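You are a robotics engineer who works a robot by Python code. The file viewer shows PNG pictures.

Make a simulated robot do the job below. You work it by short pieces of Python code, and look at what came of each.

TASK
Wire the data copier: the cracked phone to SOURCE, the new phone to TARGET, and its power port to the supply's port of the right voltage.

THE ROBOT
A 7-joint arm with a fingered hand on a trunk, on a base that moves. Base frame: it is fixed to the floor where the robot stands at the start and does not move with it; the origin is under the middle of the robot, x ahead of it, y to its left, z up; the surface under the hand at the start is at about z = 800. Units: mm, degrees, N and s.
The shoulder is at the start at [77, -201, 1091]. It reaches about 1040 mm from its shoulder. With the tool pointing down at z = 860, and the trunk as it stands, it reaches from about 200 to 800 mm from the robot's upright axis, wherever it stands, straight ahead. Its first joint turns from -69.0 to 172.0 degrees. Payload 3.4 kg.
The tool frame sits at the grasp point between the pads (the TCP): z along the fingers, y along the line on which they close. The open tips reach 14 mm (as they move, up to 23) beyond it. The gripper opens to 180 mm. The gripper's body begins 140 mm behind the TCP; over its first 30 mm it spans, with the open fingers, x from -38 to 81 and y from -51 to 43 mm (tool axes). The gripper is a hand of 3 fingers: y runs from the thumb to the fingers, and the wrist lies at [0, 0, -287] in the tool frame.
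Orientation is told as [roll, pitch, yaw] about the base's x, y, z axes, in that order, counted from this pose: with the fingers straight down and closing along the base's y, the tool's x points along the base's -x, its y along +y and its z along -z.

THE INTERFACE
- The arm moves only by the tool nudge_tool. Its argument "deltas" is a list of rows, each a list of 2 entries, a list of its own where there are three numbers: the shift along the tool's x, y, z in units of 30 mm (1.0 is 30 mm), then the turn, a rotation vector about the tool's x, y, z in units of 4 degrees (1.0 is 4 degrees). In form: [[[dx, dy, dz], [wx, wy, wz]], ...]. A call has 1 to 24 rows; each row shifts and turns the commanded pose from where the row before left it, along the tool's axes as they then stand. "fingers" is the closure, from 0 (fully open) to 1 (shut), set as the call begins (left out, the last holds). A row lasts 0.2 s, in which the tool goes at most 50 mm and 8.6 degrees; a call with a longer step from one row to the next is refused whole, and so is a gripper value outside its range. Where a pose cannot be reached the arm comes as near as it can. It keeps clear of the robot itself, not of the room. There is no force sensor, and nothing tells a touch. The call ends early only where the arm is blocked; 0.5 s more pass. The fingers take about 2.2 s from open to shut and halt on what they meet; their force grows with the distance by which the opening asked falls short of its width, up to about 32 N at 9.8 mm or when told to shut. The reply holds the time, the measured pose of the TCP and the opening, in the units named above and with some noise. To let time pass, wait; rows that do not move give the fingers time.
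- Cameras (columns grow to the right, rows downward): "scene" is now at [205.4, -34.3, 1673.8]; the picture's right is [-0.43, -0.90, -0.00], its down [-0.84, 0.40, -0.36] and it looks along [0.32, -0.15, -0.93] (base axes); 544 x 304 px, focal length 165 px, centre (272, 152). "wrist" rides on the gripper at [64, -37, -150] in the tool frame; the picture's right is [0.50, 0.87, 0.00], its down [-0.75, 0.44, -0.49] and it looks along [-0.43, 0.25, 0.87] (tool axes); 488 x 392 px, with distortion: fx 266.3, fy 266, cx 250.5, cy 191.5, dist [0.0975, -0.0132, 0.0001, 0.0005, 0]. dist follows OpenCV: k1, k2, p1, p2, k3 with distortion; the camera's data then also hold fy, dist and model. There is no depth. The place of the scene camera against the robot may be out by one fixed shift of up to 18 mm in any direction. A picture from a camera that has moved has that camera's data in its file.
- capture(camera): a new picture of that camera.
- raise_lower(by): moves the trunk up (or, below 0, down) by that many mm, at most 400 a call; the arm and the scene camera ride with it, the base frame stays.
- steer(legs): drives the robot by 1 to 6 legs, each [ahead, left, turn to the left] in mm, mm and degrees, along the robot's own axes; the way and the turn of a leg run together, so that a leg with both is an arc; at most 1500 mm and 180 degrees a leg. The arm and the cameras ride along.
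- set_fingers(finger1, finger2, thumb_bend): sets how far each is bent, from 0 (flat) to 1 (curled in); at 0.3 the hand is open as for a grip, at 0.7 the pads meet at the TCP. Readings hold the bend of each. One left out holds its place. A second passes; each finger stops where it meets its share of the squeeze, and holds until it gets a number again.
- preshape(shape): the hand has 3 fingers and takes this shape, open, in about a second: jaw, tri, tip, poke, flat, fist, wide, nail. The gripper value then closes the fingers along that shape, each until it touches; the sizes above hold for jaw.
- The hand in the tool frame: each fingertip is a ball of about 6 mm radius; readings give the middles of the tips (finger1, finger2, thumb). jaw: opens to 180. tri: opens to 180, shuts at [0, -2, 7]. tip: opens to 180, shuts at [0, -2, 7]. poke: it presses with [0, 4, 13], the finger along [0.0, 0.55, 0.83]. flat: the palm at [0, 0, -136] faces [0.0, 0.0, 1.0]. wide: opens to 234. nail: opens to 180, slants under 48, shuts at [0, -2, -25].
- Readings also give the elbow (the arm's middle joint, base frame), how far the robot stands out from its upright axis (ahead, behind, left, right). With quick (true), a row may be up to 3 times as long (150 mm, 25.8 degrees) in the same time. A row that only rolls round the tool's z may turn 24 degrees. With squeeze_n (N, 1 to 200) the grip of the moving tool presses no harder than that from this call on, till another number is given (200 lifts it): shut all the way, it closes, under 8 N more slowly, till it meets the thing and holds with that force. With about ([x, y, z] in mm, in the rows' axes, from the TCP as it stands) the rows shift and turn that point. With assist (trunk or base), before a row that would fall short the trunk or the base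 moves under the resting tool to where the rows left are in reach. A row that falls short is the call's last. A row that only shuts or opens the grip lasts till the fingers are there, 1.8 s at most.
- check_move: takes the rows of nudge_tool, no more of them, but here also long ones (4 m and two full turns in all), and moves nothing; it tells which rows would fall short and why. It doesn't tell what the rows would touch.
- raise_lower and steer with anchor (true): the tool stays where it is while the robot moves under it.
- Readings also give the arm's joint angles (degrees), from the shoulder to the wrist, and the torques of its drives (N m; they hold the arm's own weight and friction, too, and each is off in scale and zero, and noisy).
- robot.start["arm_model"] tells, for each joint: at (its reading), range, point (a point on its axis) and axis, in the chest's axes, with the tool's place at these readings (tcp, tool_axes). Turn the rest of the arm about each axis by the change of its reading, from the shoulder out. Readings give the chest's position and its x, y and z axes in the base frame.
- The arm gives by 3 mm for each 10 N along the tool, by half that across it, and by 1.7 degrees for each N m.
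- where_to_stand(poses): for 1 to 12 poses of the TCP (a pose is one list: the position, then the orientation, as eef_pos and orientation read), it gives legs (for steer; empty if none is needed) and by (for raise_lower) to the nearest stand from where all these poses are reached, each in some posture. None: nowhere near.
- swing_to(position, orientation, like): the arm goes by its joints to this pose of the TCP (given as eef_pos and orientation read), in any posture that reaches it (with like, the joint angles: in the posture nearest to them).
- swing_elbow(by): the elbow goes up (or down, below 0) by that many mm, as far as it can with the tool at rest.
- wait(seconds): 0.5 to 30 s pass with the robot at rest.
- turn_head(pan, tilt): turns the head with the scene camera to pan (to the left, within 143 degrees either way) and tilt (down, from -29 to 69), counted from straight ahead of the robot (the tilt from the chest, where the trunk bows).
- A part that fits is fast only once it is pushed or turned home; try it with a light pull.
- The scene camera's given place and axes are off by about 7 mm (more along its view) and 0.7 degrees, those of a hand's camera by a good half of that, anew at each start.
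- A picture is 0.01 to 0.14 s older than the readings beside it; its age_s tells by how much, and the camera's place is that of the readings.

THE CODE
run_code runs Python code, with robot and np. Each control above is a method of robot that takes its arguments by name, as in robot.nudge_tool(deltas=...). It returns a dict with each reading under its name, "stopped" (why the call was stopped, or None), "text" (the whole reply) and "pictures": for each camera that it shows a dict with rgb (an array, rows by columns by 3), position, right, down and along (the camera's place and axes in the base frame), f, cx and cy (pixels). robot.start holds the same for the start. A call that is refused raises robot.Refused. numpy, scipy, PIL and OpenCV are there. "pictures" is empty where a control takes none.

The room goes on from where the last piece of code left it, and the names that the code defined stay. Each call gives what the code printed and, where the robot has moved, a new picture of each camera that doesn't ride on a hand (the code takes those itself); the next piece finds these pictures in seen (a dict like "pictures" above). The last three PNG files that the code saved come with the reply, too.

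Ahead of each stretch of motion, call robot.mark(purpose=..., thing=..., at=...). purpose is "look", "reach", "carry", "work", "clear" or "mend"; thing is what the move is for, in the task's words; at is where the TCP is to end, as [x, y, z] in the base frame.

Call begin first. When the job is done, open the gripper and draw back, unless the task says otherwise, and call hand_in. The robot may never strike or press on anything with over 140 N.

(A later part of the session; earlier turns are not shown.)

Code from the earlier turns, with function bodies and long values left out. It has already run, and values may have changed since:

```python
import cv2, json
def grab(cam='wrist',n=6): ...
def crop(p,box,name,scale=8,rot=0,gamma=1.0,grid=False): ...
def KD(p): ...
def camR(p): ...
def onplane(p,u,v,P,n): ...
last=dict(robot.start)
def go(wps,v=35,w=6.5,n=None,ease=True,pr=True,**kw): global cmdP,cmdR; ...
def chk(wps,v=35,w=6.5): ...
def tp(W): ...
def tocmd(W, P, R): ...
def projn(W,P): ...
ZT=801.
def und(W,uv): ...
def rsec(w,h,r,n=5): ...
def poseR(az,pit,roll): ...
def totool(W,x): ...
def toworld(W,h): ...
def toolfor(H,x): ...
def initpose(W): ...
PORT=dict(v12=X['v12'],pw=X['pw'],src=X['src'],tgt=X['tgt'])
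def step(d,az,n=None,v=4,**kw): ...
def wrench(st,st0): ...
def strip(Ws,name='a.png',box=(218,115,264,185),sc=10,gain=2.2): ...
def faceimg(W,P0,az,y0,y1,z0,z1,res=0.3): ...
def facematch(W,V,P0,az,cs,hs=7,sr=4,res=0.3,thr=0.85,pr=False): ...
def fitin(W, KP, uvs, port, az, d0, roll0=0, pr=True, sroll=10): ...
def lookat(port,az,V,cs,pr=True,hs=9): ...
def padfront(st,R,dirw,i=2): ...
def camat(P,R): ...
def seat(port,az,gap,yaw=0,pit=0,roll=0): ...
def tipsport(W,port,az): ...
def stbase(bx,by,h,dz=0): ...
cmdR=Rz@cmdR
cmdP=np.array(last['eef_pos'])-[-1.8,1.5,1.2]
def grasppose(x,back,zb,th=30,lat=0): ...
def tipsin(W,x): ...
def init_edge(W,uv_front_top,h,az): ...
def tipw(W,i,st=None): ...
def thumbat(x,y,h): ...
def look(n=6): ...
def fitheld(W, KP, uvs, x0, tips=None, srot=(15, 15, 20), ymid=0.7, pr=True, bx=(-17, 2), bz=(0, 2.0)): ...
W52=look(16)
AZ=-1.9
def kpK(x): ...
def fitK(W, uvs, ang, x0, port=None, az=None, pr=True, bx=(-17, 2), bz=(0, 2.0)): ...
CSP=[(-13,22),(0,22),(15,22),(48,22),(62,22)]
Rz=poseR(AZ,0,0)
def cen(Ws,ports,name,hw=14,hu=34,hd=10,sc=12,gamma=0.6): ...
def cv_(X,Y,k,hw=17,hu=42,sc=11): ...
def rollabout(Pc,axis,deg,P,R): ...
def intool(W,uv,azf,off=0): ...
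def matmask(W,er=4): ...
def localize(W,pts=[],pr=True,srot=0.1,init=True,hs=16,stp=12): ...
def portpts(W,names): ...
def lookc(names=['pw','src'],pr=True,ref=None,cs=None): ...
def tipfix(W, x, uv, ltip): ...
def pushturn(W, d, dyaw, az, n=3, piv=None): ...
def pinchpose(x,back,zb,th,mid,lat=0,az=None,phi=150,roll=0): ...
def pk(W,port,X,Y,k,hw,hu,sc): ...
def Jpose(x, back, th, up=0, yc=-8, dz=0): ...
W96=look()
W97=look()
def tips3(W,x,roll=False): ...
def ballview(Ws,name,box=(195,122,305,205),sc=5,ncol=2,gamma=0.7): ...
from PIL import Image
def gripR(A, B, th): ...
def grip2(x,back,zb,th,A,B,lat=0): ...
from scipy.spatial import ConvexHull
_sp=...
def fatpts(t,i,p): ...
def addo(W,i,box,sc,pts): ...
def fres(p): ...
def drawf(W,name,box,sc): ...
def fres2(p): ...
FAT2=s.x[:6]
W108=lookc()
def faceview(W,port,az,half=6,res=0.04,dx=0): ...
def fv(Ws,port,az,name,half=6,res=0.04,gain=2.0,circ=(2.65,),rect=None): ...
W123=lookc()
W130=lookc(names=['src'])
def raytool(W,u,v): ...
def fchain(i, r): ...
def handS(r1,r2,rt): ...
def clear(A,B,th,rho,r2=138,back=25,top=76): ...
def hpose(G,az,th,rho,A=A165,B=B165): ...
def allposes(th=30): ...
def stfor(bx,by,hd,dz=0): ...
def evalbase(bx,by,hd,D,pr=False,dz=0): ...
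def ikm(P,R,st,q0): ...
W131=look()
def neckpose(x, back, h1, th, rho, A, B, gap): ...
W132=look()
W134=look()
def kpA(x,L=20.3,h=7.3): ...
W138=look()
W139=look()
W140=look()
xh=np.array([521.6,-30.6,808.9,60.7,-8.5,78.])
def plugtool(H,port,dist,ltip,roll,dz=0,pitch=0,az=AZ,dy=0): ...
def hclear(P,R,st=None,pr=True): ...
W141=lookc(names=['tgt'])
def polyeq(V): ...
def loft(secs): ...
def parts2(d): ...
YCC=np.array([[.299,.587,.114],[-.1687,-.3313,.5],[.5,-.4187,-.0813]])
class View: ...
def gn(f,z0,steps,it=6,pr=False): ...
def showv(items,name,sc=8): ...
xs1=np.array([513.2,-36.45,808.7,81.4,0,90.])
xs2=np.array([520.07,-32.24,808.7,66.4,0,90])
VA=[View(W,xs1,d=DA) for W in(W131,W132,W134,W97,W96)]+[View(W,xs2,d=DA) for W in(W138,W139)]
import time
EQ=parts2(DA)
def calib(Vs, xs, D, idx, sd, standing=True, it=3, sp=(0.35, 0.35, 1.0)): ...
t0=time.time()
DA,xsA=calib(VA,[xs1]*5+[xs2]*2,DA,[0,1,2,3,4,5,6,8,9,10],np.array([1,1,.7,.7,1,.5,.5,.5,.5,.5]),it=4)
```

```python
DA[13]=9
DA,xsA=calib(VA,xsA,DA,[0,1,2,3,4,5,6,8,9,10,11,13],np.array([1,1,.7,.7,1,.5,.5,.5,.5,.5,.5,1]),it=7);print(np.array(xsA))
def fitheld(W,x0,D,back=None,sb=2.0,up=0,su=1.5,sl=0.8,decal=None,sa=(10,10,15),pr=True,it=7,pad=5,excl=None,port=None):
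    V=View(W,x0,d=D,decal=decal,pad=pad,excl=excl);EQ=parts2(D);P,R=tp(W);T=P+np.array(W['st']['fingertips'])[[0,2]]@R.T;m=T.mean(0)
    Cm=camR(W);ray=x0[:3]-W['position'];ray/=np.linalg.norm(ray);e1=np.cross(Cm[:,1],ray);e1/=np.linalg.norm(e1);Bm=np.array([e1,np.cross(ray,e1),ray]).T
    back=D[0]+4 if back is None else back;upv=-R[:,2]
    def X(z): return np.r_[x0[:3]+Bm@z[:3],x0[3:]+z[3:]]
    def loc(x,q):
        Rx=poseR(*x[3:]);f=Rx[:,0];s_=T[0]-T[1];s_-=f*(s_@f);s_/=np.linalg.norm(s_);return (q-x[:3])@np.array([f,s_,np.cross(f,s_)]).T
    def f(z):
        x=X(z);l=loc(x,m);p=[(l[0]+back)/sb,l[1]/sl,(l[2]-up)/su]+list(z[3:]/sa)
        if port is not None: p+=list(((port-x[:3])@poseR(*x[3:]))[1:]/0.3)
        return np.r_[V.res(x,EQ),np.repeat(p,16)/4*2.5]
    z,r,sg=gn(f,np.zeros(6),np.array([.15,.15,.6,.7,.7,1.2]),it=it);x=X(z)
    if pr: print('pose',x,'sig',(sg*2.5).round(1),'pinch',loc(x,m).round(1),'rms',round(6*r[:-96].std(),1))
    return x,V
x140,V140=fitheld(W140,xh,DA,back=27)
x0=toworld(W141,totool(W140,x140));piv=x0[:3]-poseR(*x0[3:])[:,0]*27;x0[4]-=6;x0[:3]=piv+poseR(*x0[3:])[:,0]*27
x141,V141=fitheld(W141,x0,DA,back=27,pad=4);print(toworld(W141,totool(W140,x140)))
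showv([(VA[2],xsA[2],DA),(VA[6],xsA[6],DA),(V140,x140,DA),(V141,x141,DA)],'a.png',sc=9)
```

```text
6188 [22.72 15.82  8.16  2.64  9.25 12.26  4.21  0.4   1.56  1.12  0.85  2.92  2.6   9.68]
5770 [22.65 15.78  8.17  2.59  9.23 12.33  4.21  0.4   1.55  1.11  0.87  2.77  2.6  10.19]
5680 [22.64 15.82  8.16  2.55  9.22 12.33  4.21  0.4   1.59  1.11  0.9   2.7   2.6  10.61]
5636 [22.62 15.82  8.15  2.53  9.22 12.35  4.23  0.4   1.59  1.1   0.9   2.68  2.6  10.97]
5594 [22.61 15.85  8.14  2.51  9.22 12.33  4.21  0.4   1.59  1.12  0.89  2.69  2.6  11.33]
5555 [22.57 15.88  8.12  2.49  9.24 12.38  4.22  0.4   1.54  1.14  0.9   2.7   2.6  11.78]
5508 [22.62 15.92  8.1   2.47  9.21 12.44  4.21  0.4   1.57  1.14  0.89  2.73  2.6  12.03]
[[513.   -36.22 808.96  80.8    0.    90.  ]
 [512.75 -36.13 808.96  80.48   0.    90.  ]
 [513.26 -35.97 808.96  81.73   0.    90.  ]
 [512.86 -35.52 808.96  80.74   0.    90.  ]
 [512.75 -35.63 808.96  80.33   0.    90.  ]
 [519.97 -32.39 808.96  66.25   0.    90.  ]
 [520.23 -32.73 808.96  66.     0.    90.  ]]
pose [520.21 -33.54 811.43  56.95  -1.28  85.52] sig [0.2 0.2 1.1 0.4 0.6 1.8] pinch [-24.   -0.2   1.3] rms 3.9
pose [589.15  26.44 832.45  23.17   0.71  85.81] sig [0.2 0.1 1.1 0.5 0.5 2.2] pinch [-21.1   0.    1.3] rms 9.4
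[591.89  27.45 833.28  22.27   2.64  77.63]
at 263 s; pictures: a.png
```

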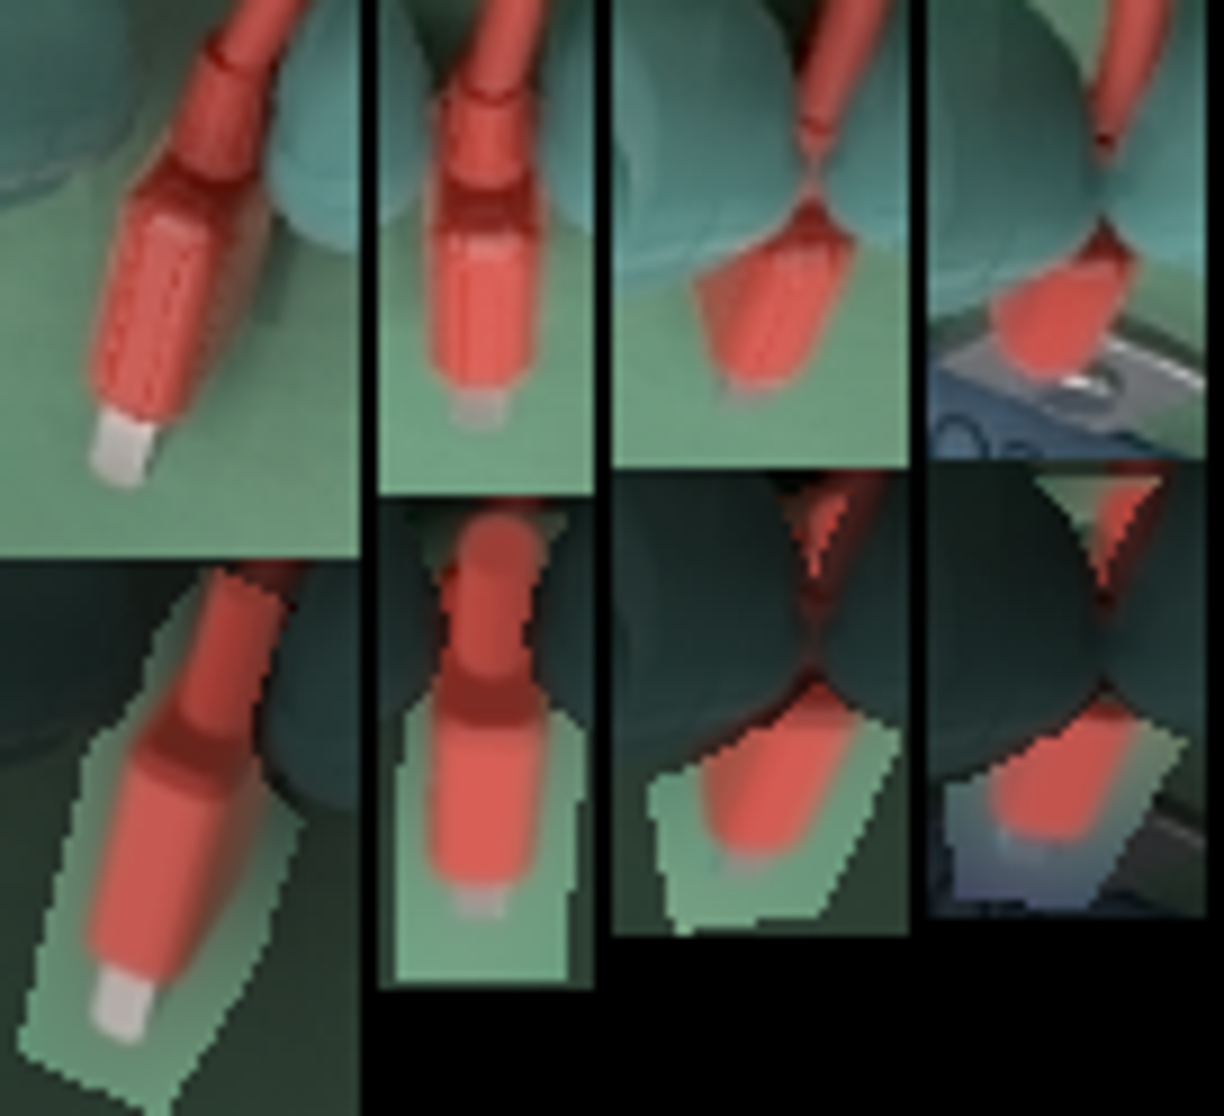

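```python
DA[[11,12,13]]=[3.2,2.6,9.5]
def pushback(W,x,dd):
    ray=x[:3]-W['position'];return np.r_[x[:3]+dd*ray/np.linalg.norm(ray),x[3:]]
x140,V140=fitheld(W140,pushback(W140,x140,2.5),DA,back=26.5,sb=0.25,su=3)
x141,V141=fitheld(W141,pushback(W141,x141,5.5),DA,back=26.5,sb=0.25,su=3,pad=4);print(toworld(W141,totool(W140,x140)))
showv([(V140,x140,DA),(V141,x141,DA)],'a.png',sc=11)
```

```text
pose [521.2  -31.3  810.11  57.49  -1.1   83.48] sig [0.2 0.1 0.3 0.5 0.6 2.1] pinch [-26.5  -0.6   2.6] rms 5.6
pose [593.85  29.01 829.91  22.87   0.5   88.13] sig [0.2 0.1 0.3 0.5 0.6 2.2] pinch [-26.4  -1.4   3.5] rms 9.7
[594.12  28.61 832.08  22.83   2.74  75.55]
at 263 s; pictures: a.png
```

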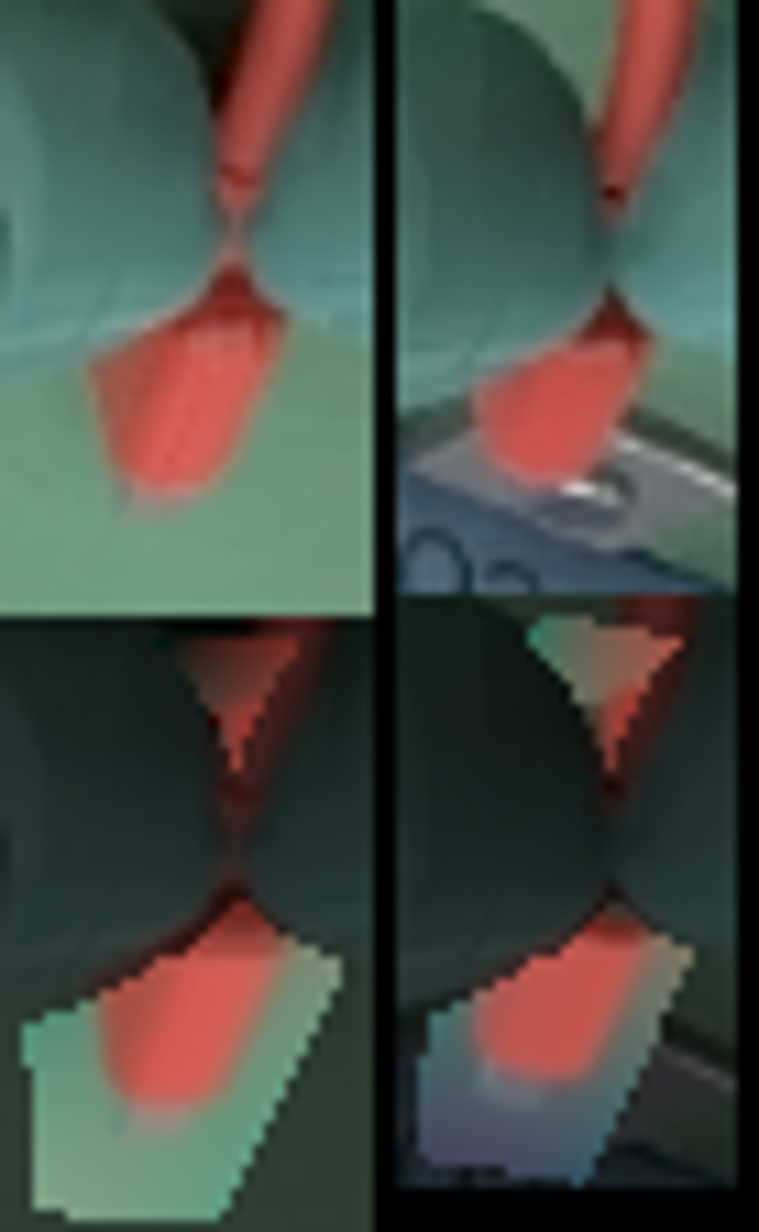

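```python
x141=np.array([593.6,29.0,828.6,22.5,-4.5,80.]);H=totool(W141,x141)
TOP=PORT['tgt'].copy();TOP[2]=877
def plugat(H,o,pos,roll,pitch=0,az=AZ): return toolfor(H,np.r_[o+Rz@np.array(pos,float),az,pitch,roll])
w1=tocmd(W141,*plugat(H,TOP,[-32,-28,14],52,az=6));w2=tocmd(W141,*plugat(H,TOP,[17,0,15],38))
hclear(*w1);hclear(*w2);chk([w1,w2])
robot.mark(purpose='carry',thing='large plug of the red cable to TARGET (lay it flat on the copier\'s edge first)',at=list(map(float,w2[0])))
go([w1,w2],v=16,w=5)
W142=lookc(names=[]);st0=last
ballview(['W141','W142'],'a.png',box=(210,135,300,215),sc=8)
Image.fromarray(W142['rgb'].astype(np.uint8)).resize((1464,1176),Image.LANCZOS).save('b.png')
```

```text
{'mat': (72.4, 1), 'cop': (51.9, 26), 'yel': (106.6, 1), 'teal': (152.8, 27), 'sup': (248.4, 28)}
{'mat': (70.9, 2), 'cop': (8.8, 0), 'yel': (56.3, 2), 'teal': (177.0, 27), 'sup': (278.6, 28)}
every row is in reach
fingertips at the last pose, as now bent (base frame): [[656.0, 134.0, 888.0], [748.0, 221.0, 952.0], [655.0, 128.0, 899.0]]
t 266.3 stop None P [653.  131.8 898.7] dP [-2.13  0.77 -2.06] dR [-0.24  0.22 -0.13] q [96.7, 28.9, -81.6, 101.4, -149.9, 103.5, 142.6] bend [0.7, 0.0, 0.75] tips [[4.9, 6.7, 5.9], [-120.4, 68.3, -15.3], [-0.2, -2.5, 3.6]]
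loc n 25 [ 0.3  -0.13 -0.05  0.12 -0.01  0.17] mat res 0.24 pt res [[-0.08, -0.11], [0.03, -0.06], [0.12, 0.02], [0.03, 0.09]] vs cmd [-2.36 -0.43  0.42]
at 266 s; pictures: scene, a.png, b.png
```

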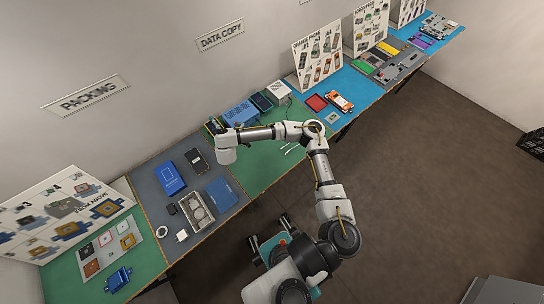

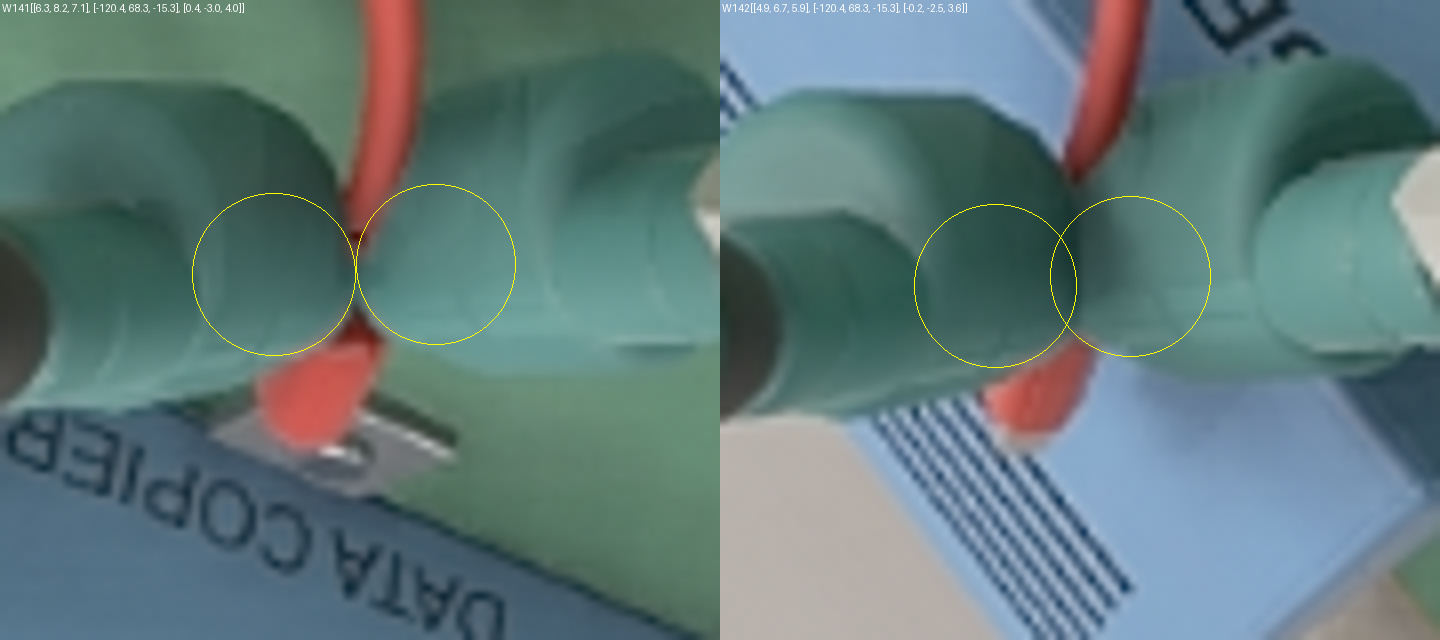

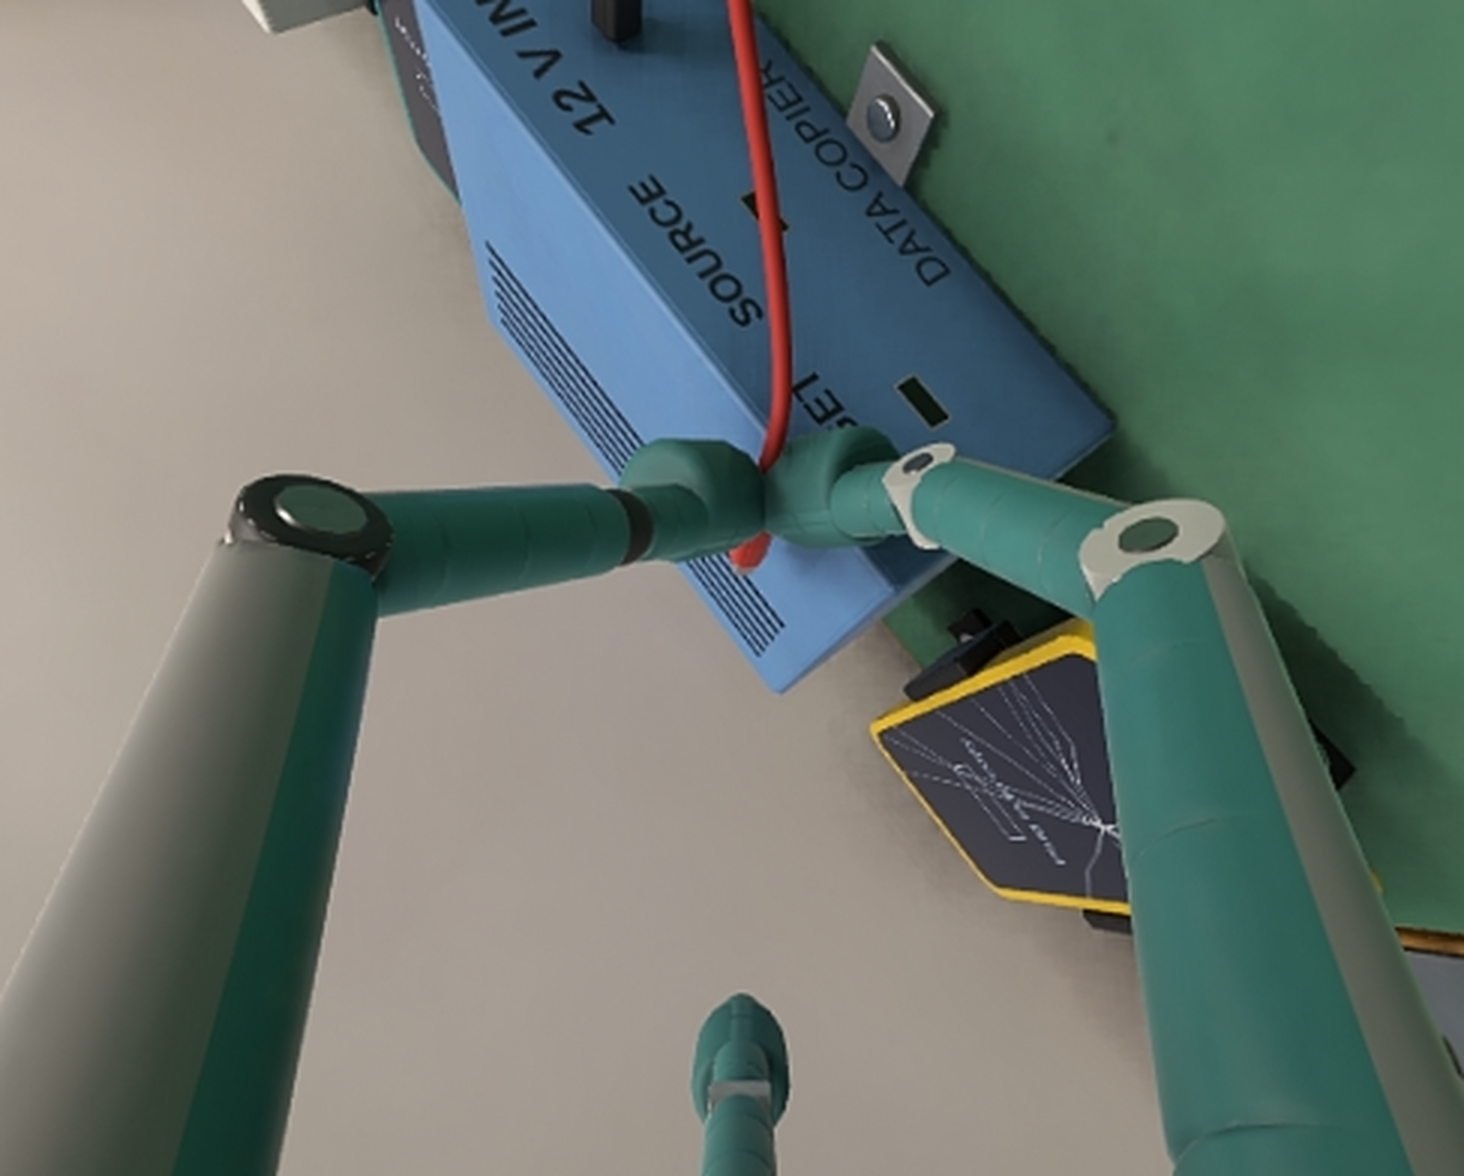

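```python
x0=toworld(W142,H);x0[5]+=25;x0[:3]+=-cmdR@[0,0,-2]
ex=lambda q:q[:,1]<172
x142,V142=fitheld(W142,x0,DA,back=27.5,sb=0.25,up=4.5,su=2,pad=3.5,excl=ex,sa=(10,10,30));print(toworld(W142,H),Rz.T@(x142[:3]-TOP))
showv([(V142,x142,DA)],'a.png',sc=11);crop(W142,(235,165,270,200),'b.png',scale=22,gamma=0.9,grid=5)
for uv in((700/3,400/3),(560/3,215/3),(850/3,548/3)): print(Rz.T@(onplane(W142,*uv,PORT['tgt'],Rz[:,0])-TOP))
tipsport(W142,TOP,AZ)
```

```text
pose [682.1  127.53 891.08   5.2   -5.22  67.05] sig [0.2 0.2 0.3 0.9 1.  2.4] pinch [-27.5   0.1   4.9] rms 14.6
[681.02 126.74 892.25  -1.94   0.07  38.06] [17.3   0.68 14.08]
[  0.   -29.24   9.1 ]
[ -0.   -85.44   7.77]
[ 0.   18.37  3.11]
tips rel port [array([-10.28,   4.29,  14.27]), array([-10.14,  -1.09,  23.6 ])]
at 266 s; pictures: a.png, b.png
```

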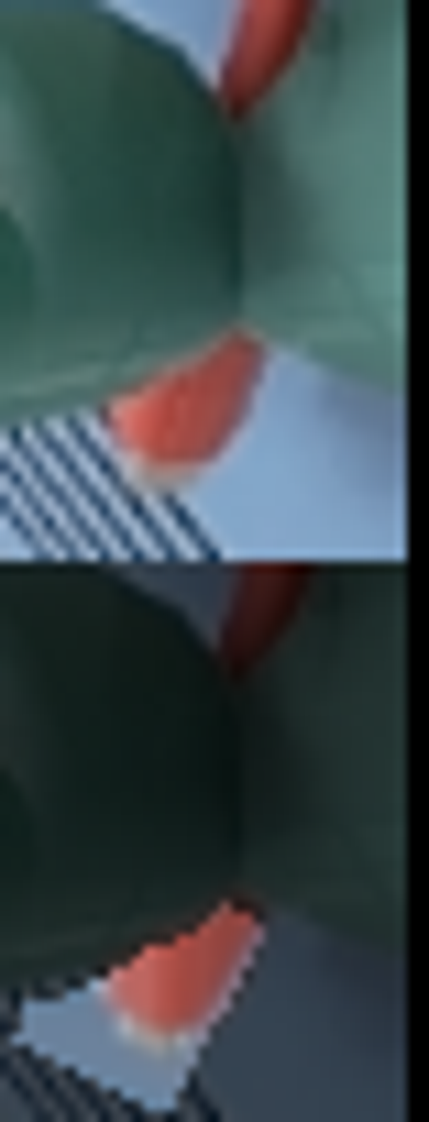

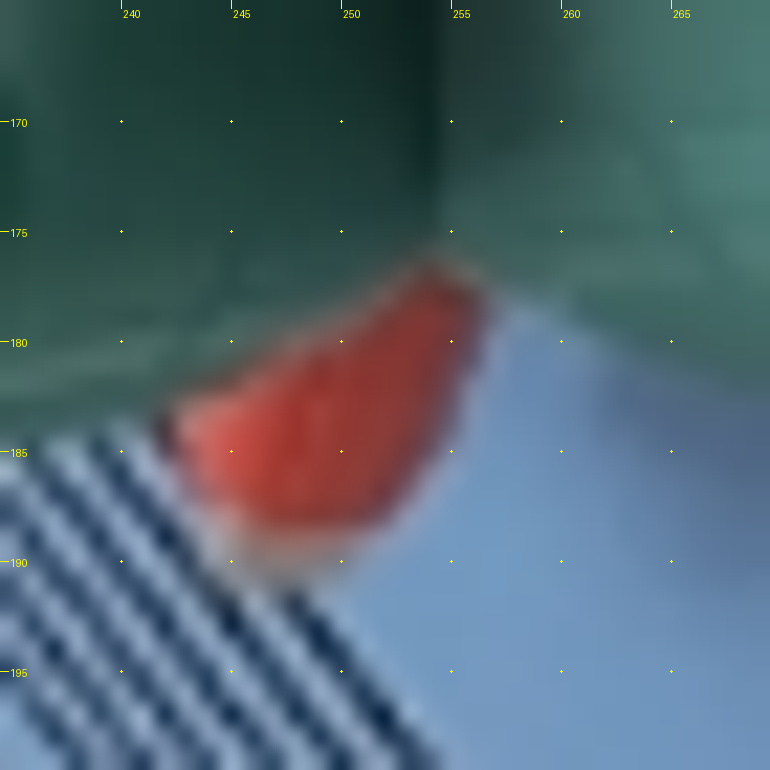

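```python
T=[]
for W in(W142,W123,W130,W141,W108,W52):
    a,Pa=faceimg(W,PORT['pw'],AZ,-45,175,-45,55,0.2);a=np.clip(a*1.6,0,255).astype(np.uint8).copy()
    for z_ in(36,40,44): cv2.line(a,(0,int((55-z_)/0.2)),(60,int((55-z_)/0.2)),(255,255,0),1)
    T.append(a[:250])
Image.fromarray(np.vstack(T)).save('a.png')
for W in(W142,W123,W130,W141,W108,W52):
    a,Pa=faceimg(W,PORT['pw'],AZ,60,100,25,55,0.25);pr=a.mean((1,2));g=np.abs(np.diff(pr));k=np.argsort(-g)[:4];print((Pa[k,0,2]).round(1),g[k].round(1))
```

```text
[878.3 878.1 878.6 877.8] [14.3 13.5 12.7  9.9]
[895.6 895.3 896.1 878.1] [17.8 15.9  8.5  8.3]
[889.8 890.1 878.1 877.8] [19.3 19.1 12.2 12.1]
[877.8 878.1 888.1 888.3] [13.  12.4 11.3 10.6]
[878.3 878.1 878.6 877.8] [12.  10.8 10.7  8.2]
[893.6 893.8 893.3 894.6] [20.6 16.9 15.6 14.8]
at 266 s; pictures: a.png
```

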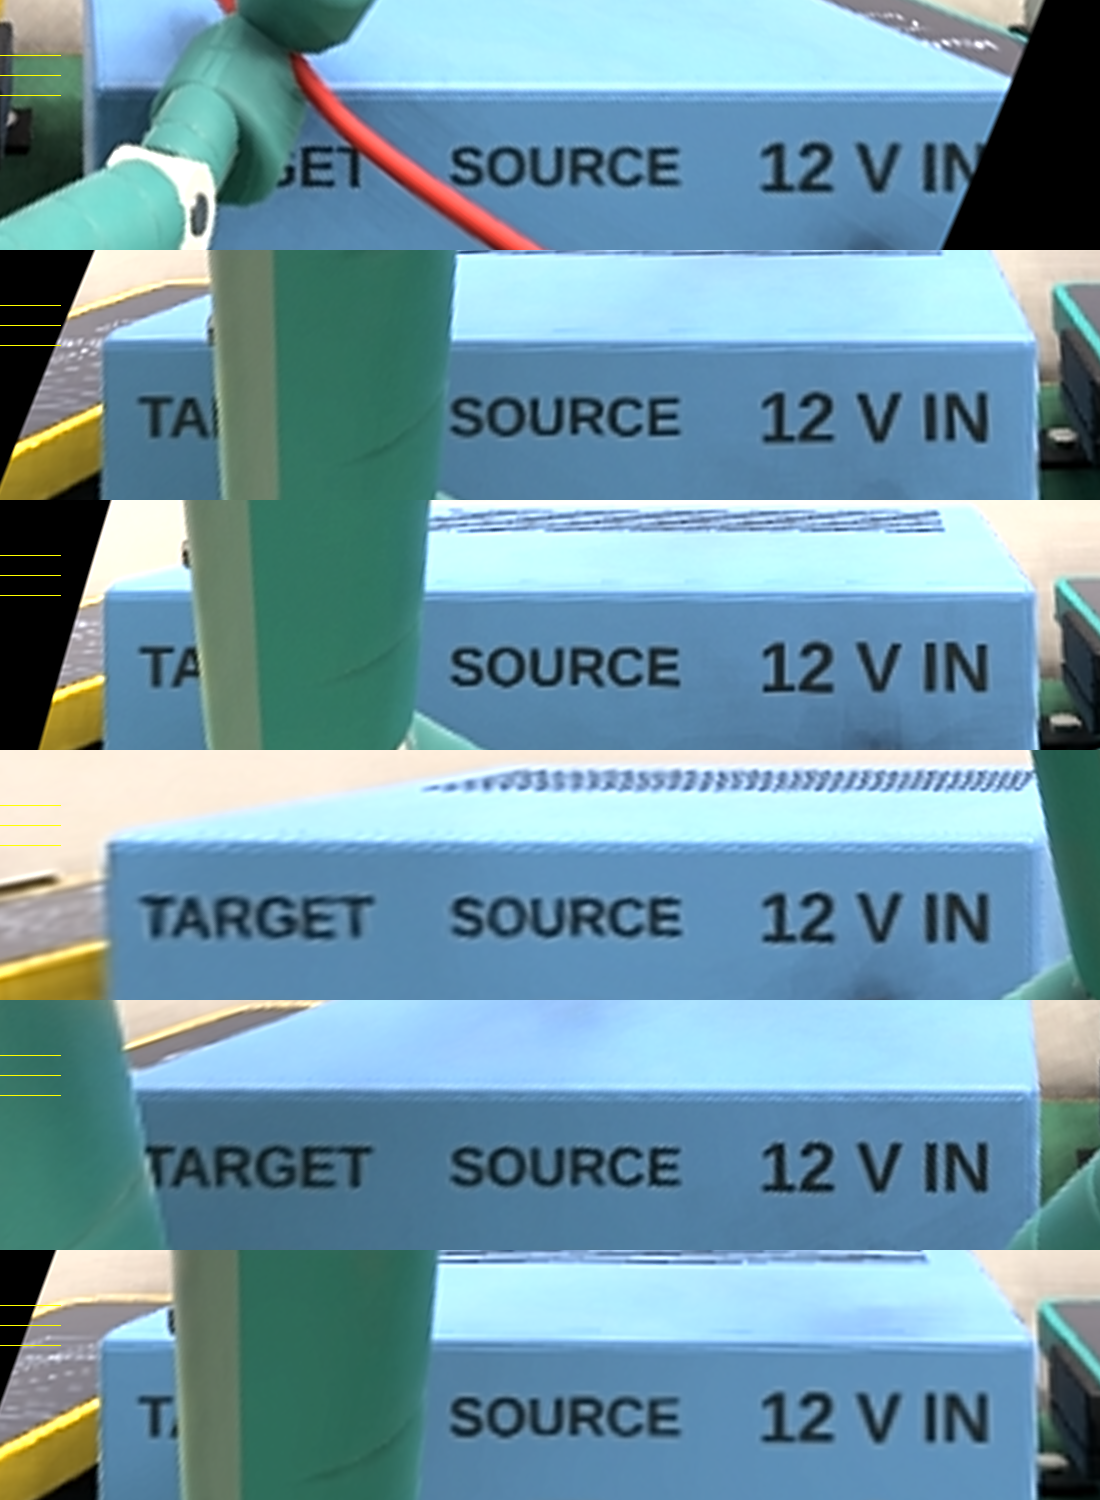

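```python
TOP[2]=878.2
H=totool(W142,x142);ax=np.r_[x142[:3]]
wp=[tocmd(W142,*plugat(H,TOP,[19,0,14],r_,pitch=0)) for r_ in(105,143)]
for w in wp: hclear(*w)
robot.mark(purpose='mend',thing='large plug of the red cable: turn it flat the other way',at=list(map(float,wp[-1][0])))
go(wp,v=10,w=6.5)
W143=lookc(names=[]);st0=last
ballview(['W142','W143'],'a.png',box=(220,145,290,205),sc=10)
Image.fromarray(W143['rgb'].astype(np.uint8)).resize((976,784),Image.LANCZOS).save('b.png')
```

```text
{'mat': (79.2, 1), 'cop': (9.5, 1), 'yel': (54.7, 2), 'teal': (169.6, 28), 'sup': (265.9, 33)}
{'mat': (78.6, 27), 'cop': (7.6, 27), 'yel': (62.8, 1), 'teal': (144.2, 33), 'sup': (235.9, 33)}
t 269.6 stop None P [655.3 123.6 898.5] dP [-0.93  1.21 -0.64] dR [ 0.15 -0.08 -0.09] q [74.0, 50.8, -50.3, 93.9, -105.4, 62.2, 154.4] bend [0.7, 0.0, 0.75] tips [[3.8, 5.7, 5.8], [-120.4, 68.3, -15.3], [-0.2, -2.5, 3.6]]
loc n 0 [ 0.85 -0.13  1.87 -0.01  0.   -0.01] mat res None pt res [[0.0, 0.0]] vs cmd [-0.71 -1.44  1.01]
at 270 s; pictures: scene, a.png, b.png
```

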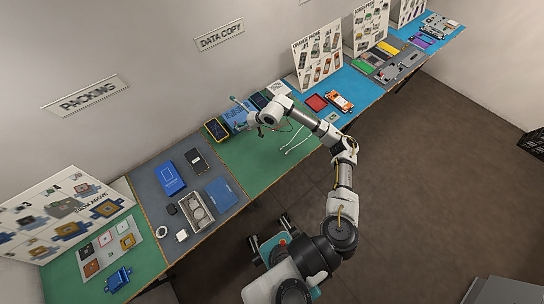

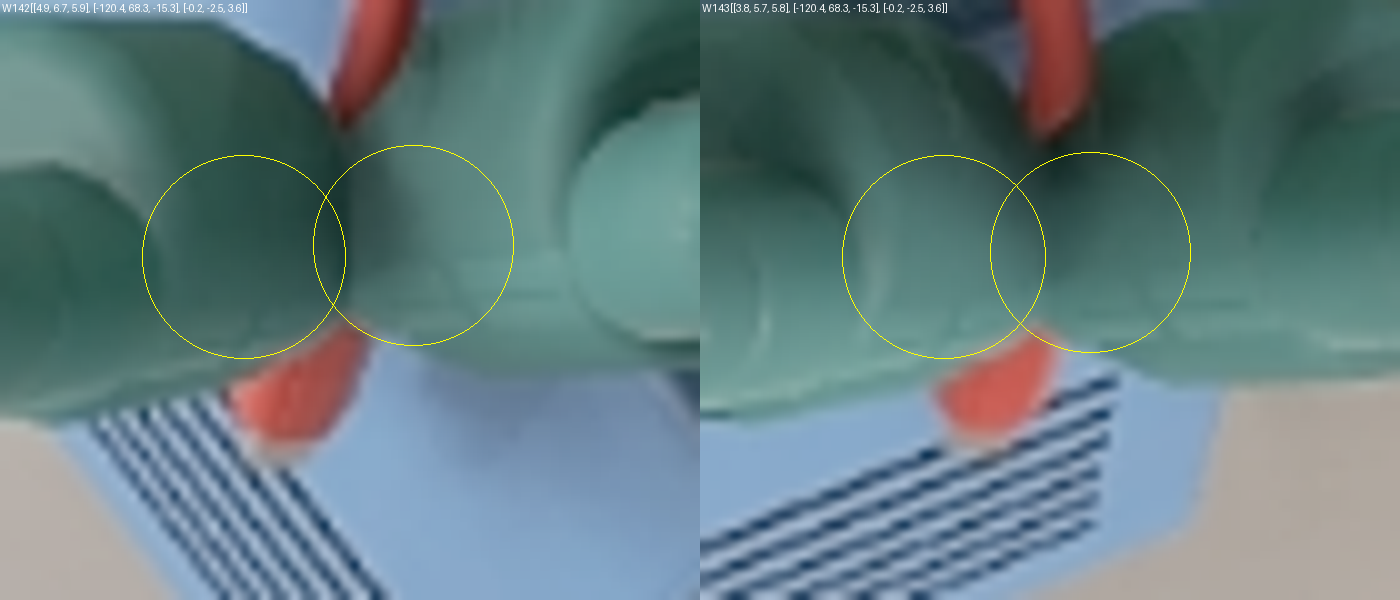

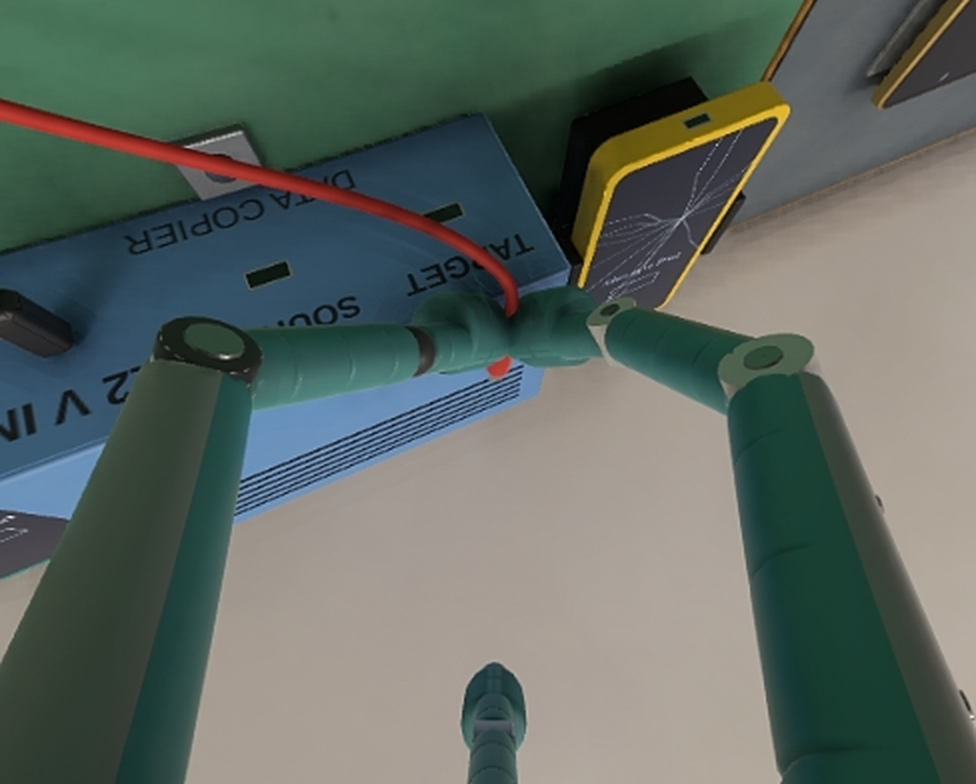

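```python
def lookc2(names=[],pr=True,cs=None):
    W=look(8);return loc2(W,names,pr,cs)
print(CSP)
CS2=[(y,z) for y,z in((-14,22),(0,22),(14,22),(48,21),(62,21),(76,21),(110,21),(124,21),(138,21),(30,-22),(45,-22),(62,-22),(78,-22),(92,-22))]
def loc2(W,names=[],pr=True,cs=None):
    initpose(W);localize(W,pr=False);pp=[]
    for k in names:
        try: pp+=portpts(W,[k])
        except Exception as e: print('no',k)
    m={}
    for V in(W141,W142,W123,W52):
        if V is W: continue
        for (Xw,uv) in facematch(W,V,PORT['pw'],AZ,cs or CS2,hs=8,thr=0.88): m.setdefault(tuple(Xw.round(1)),[]).append(uv)
    pts=[(np.array(k),np.median(v,0)) for k,v in m.items()]
    localize(W,pp+pts,init=False,pr=pr);return W
loc2(W143,['src'])
for r0 in(115,130,145):
    x0=toworld(W143,H);x0[5]=r0
    x143,V143=fitheld(W143,x0,DA,back=27.5,sb=0.25,up=5,su=2,pad=3.2,excl=ex,sa=(10,10,30));print(Rz.T@(x143[:3]-TOP))
showv([(V143,x143,DA)],'a.png',sc=11);crop(W143,(235,165,270,200),'b.png',scale=22,gamma=0.9,grid=5);tipsport(W143,TOP,AZ)
```

```text
[(-13, 22), (0, 22), (15, 22), (48, 22), (62, 22)]
loc n 0 [ 0.37  0.09  1.74  0.07  0.02 -0.3 ] mat res None pt res [[0.3, 0.09], [0.06, -0.01], [-0.22, 0.0], [-0.3, 0.04], [-0.13, 0.03], [0.22, -0.04], [0.02, -0.21]] vs cmd [-1.28 -1.16  0.68]
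pose [684.81 124.88 890.2   -4.5   -2.12 107.6 ] sig [0.2 0.1 0.3 1.2 1.5 2.1] pinch [-27.5  -0.3   6.2] rms 16.5
[20.1  -1.87 12.  ]
pose [684.89 125.92 890.64  -2.64  -1.37 120.2 ] sig [0.2 0.1 0.3 1.3 1.2 3.6] pinch [-27.5  -0.4   6.2] rms 16.6
[20.14 -0.83 12.44]
pose [684.88 126.59 890.95  -1.05  -1.06 130.15] sig [0.3 0.2 0.3 1.3 1.7 3.5] pinch [-27.5  -0.4   6. ] rms 16.1
[20.11 -0.16 12.75]
tips rel port [array([-6.37,  1.74, 20.2 ]), array([-8.1 , -7.1 , 17.55])]
at 270 s; pictures: a.png, b.png
```

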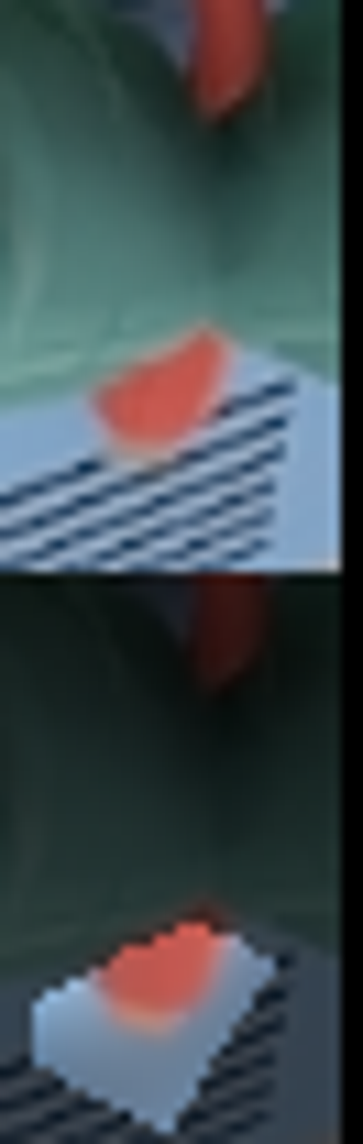

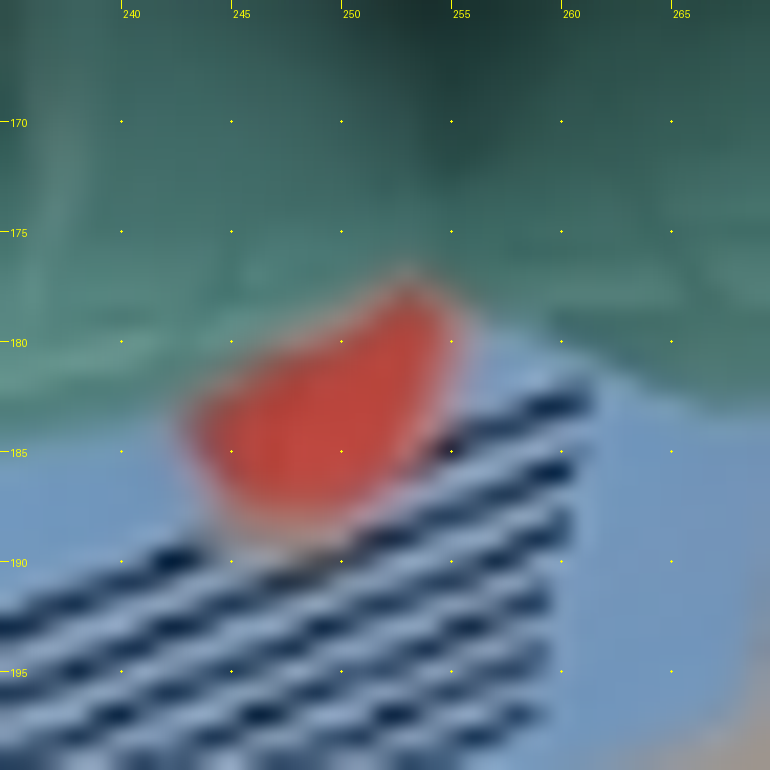

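```python
robot.mark(purpose='work',thing='large plug of the red cable: lay it flat',at=list(map(float,cmdP+Rz@[0,-7,-9.5])))
axc=np.array([x143[0]-27,x143[1]+1,890.6])-(tp(W143)[0]-cmdP)
P1,R1=rollabout(axc,Rz[:,0],10,cmdP,cmdR)
go([(P1+Rz@[0,0,-4.8],R1),(P1+Rz@[0,-4,-6.3],R1),(P1+Rz@[0,-7.5,-9.3],R1)],n=8)
W144=lookc2(['src']);print('F',Rz.T@wrench(last,st0));tipsport(W144,TOP,AZ)
ballview(['W143','W144'],'a.png',box=(220,145,290,205),sc=10)
```

```text
t 271.5 stop None P [653.6 116.7 890.1] dP [-2.33  3.31  1.52] dR [0.19 0.01 0.1 ] q [67.3, 52.6, -46.5, 90.6, -95.5, 55.5, 148.6] bend [0.7, 0.0, 0.75] tips [[3.2, 7.9, 5.4], [-120.4, 68.3, -15.3], [-0.2, -0.9, 2.3]]
loc n 0 [ 0.01 -0.28  0.07  0.09  0.04 -0.02] mat res None pt res [[-0.47, 0.64], [0.03, -0.01], [-0.03, 0.29], [0.08, -0.26], [0.03, -0.25]] vs cmd [-1.82  0.33  3.4 ]
F [ 1.28 -1.28 -5.24]
tips rel port [array([-6.03, -5.1 , 15.91]), array([ -8.94, -13.62,  11.7 ])]
at 271 s; pictures: scene, a.png
```

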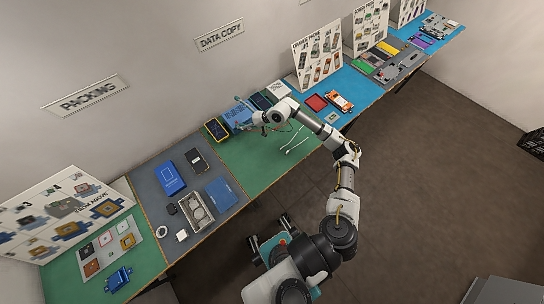

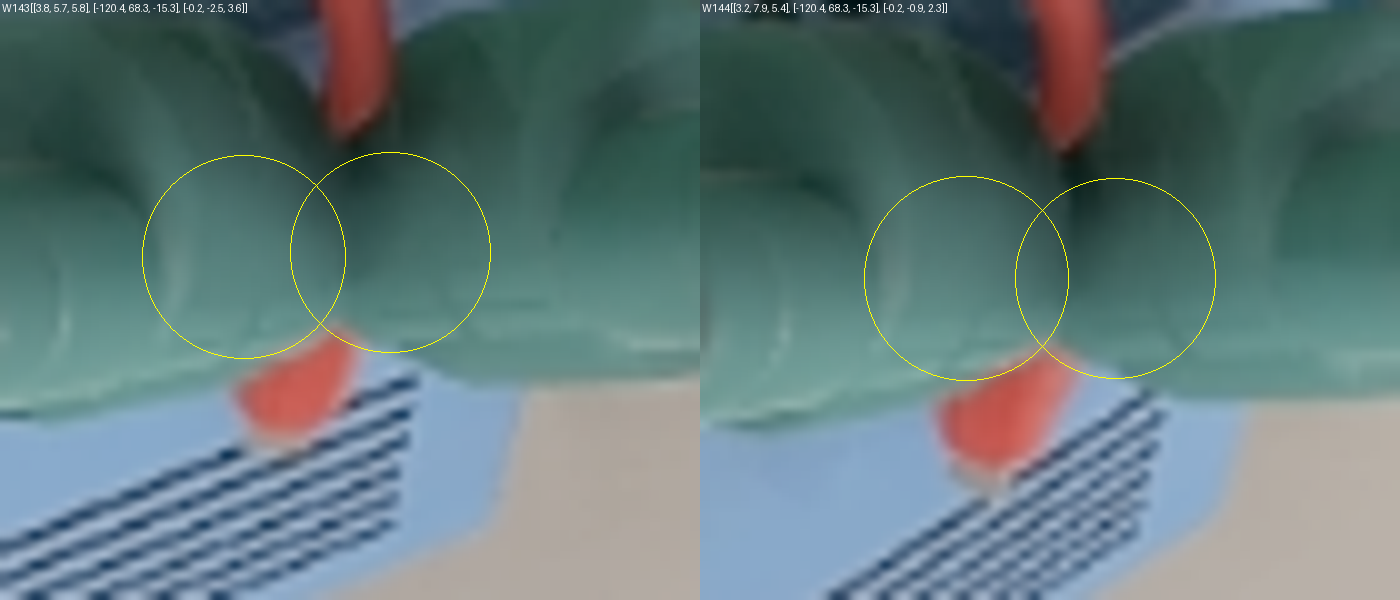

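```python
out=[]
for r0 in(100,118,135):
    x0=toworld(W144,totool(W143,x143));x0[5]=r0;x0[2]+=1.5
    x144,V144=fitheld(W144,x0,DA,back=27.5,sb=0.4,up=5,su=2,pad=3.2,excl=ex,sa=(10,10,30));print(Rz.T@(x144[:3]-TOP));out.append((V144,x144,DA))
showv(out,'a.png',sc=10);crop(W144,(235,165,270,200),'b.png',scale=22,gamma=0.9,grid=5)
S=grab('scene',4);crop(S,(215,95,275,140),'c.png',scale=16)
```

```text
pose [684.15 118.1  886.05  -4.84  -6.44  89.84] sig [0.3 0.2 0.4 1.4 1.2 3.3] pinch [-27.6  -0.5   3.5] rms 13.0
[19.66 -8.67  7.85]
pose [684.07 118.53 885.87  -4.1   -6.34 118.51] sig [0.2 0.1 0.4 1.  1.  2.2] pinch [-27.5  -0.5   3.8] rms 12.6
[19.57 -8.24  7.67]
pose [684.14 118.92 886.19  -3.65  -5.12 130.87] sig [0.3 0.2 0.4 1.3 1.1 2.8] pinch [-27.5  -0.5   4.1] rms 10.7
[19.62 -7.85  7.99]
at 271 s; pictures: a.png, b.png, c.png
```

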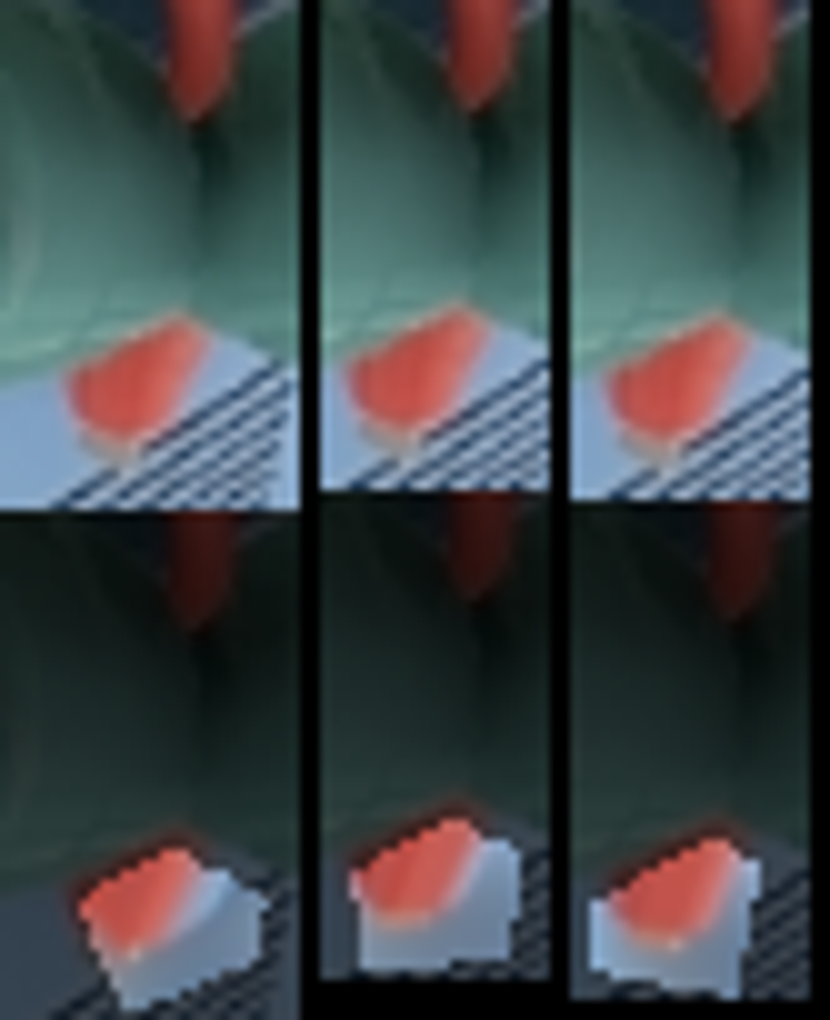

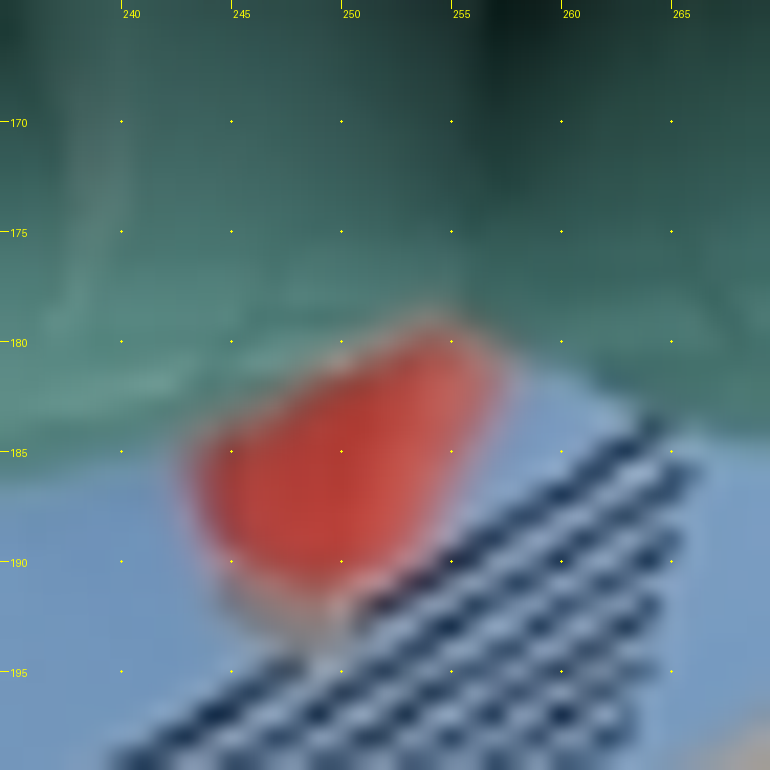

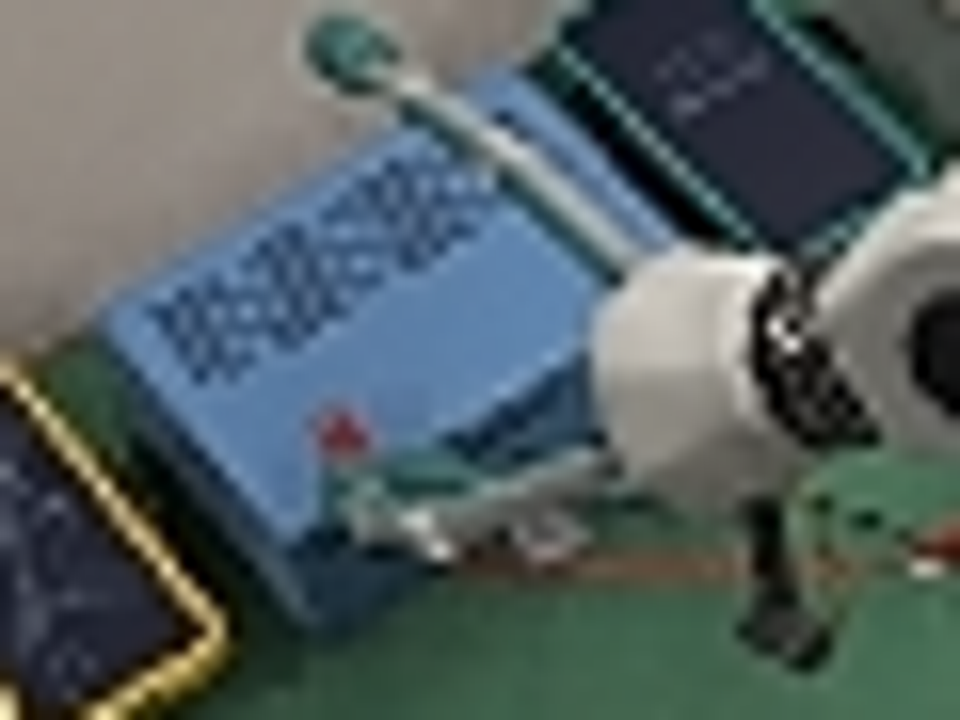

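```python
step([0,-8,-0.8],AZ,n=5)
W145=lookc2(['src']);print('F',Rz.T@wrench(last,st0));tipsport(W145,TOP,AZ)
ballview(['W144','W145'],'a.png',box=(220,145,290,205),sc=10)
```

```text
t 272.7 stop None P [653.8 106.2 887.9] dP [-1.87  0.8   0.12] dR [-0.02  0.09  0.06] q [66.9, 53.1, -46.1, 90.0, -94.6, 55.5, 147.2] bend [0.7, 0.0, 0.75] tips [[3.2, 7.9, 5.4], [-120.4, 68.3, -15.3], [-0.2, -0.9, 2.3]]
loc n 0 [-0.51  1.63  0.54  0.07 -0.02 -0.08] mat res None pt res [[0.15, 0.15], [-0.14, 0.0], [-0.16, 0.06], [0.03, -0.03], [-0.02, -0.03], [0.1, -0.32]] vs cmd [-1.84  0.39  1.25]
F [-0.83 -1.8  -2.84]
tips rel port [array([ -6.02, -13.05,  12.92]), array([ -8.96, -21.57,   8.74])]
at 273 s; pictures: scene, a.png
```

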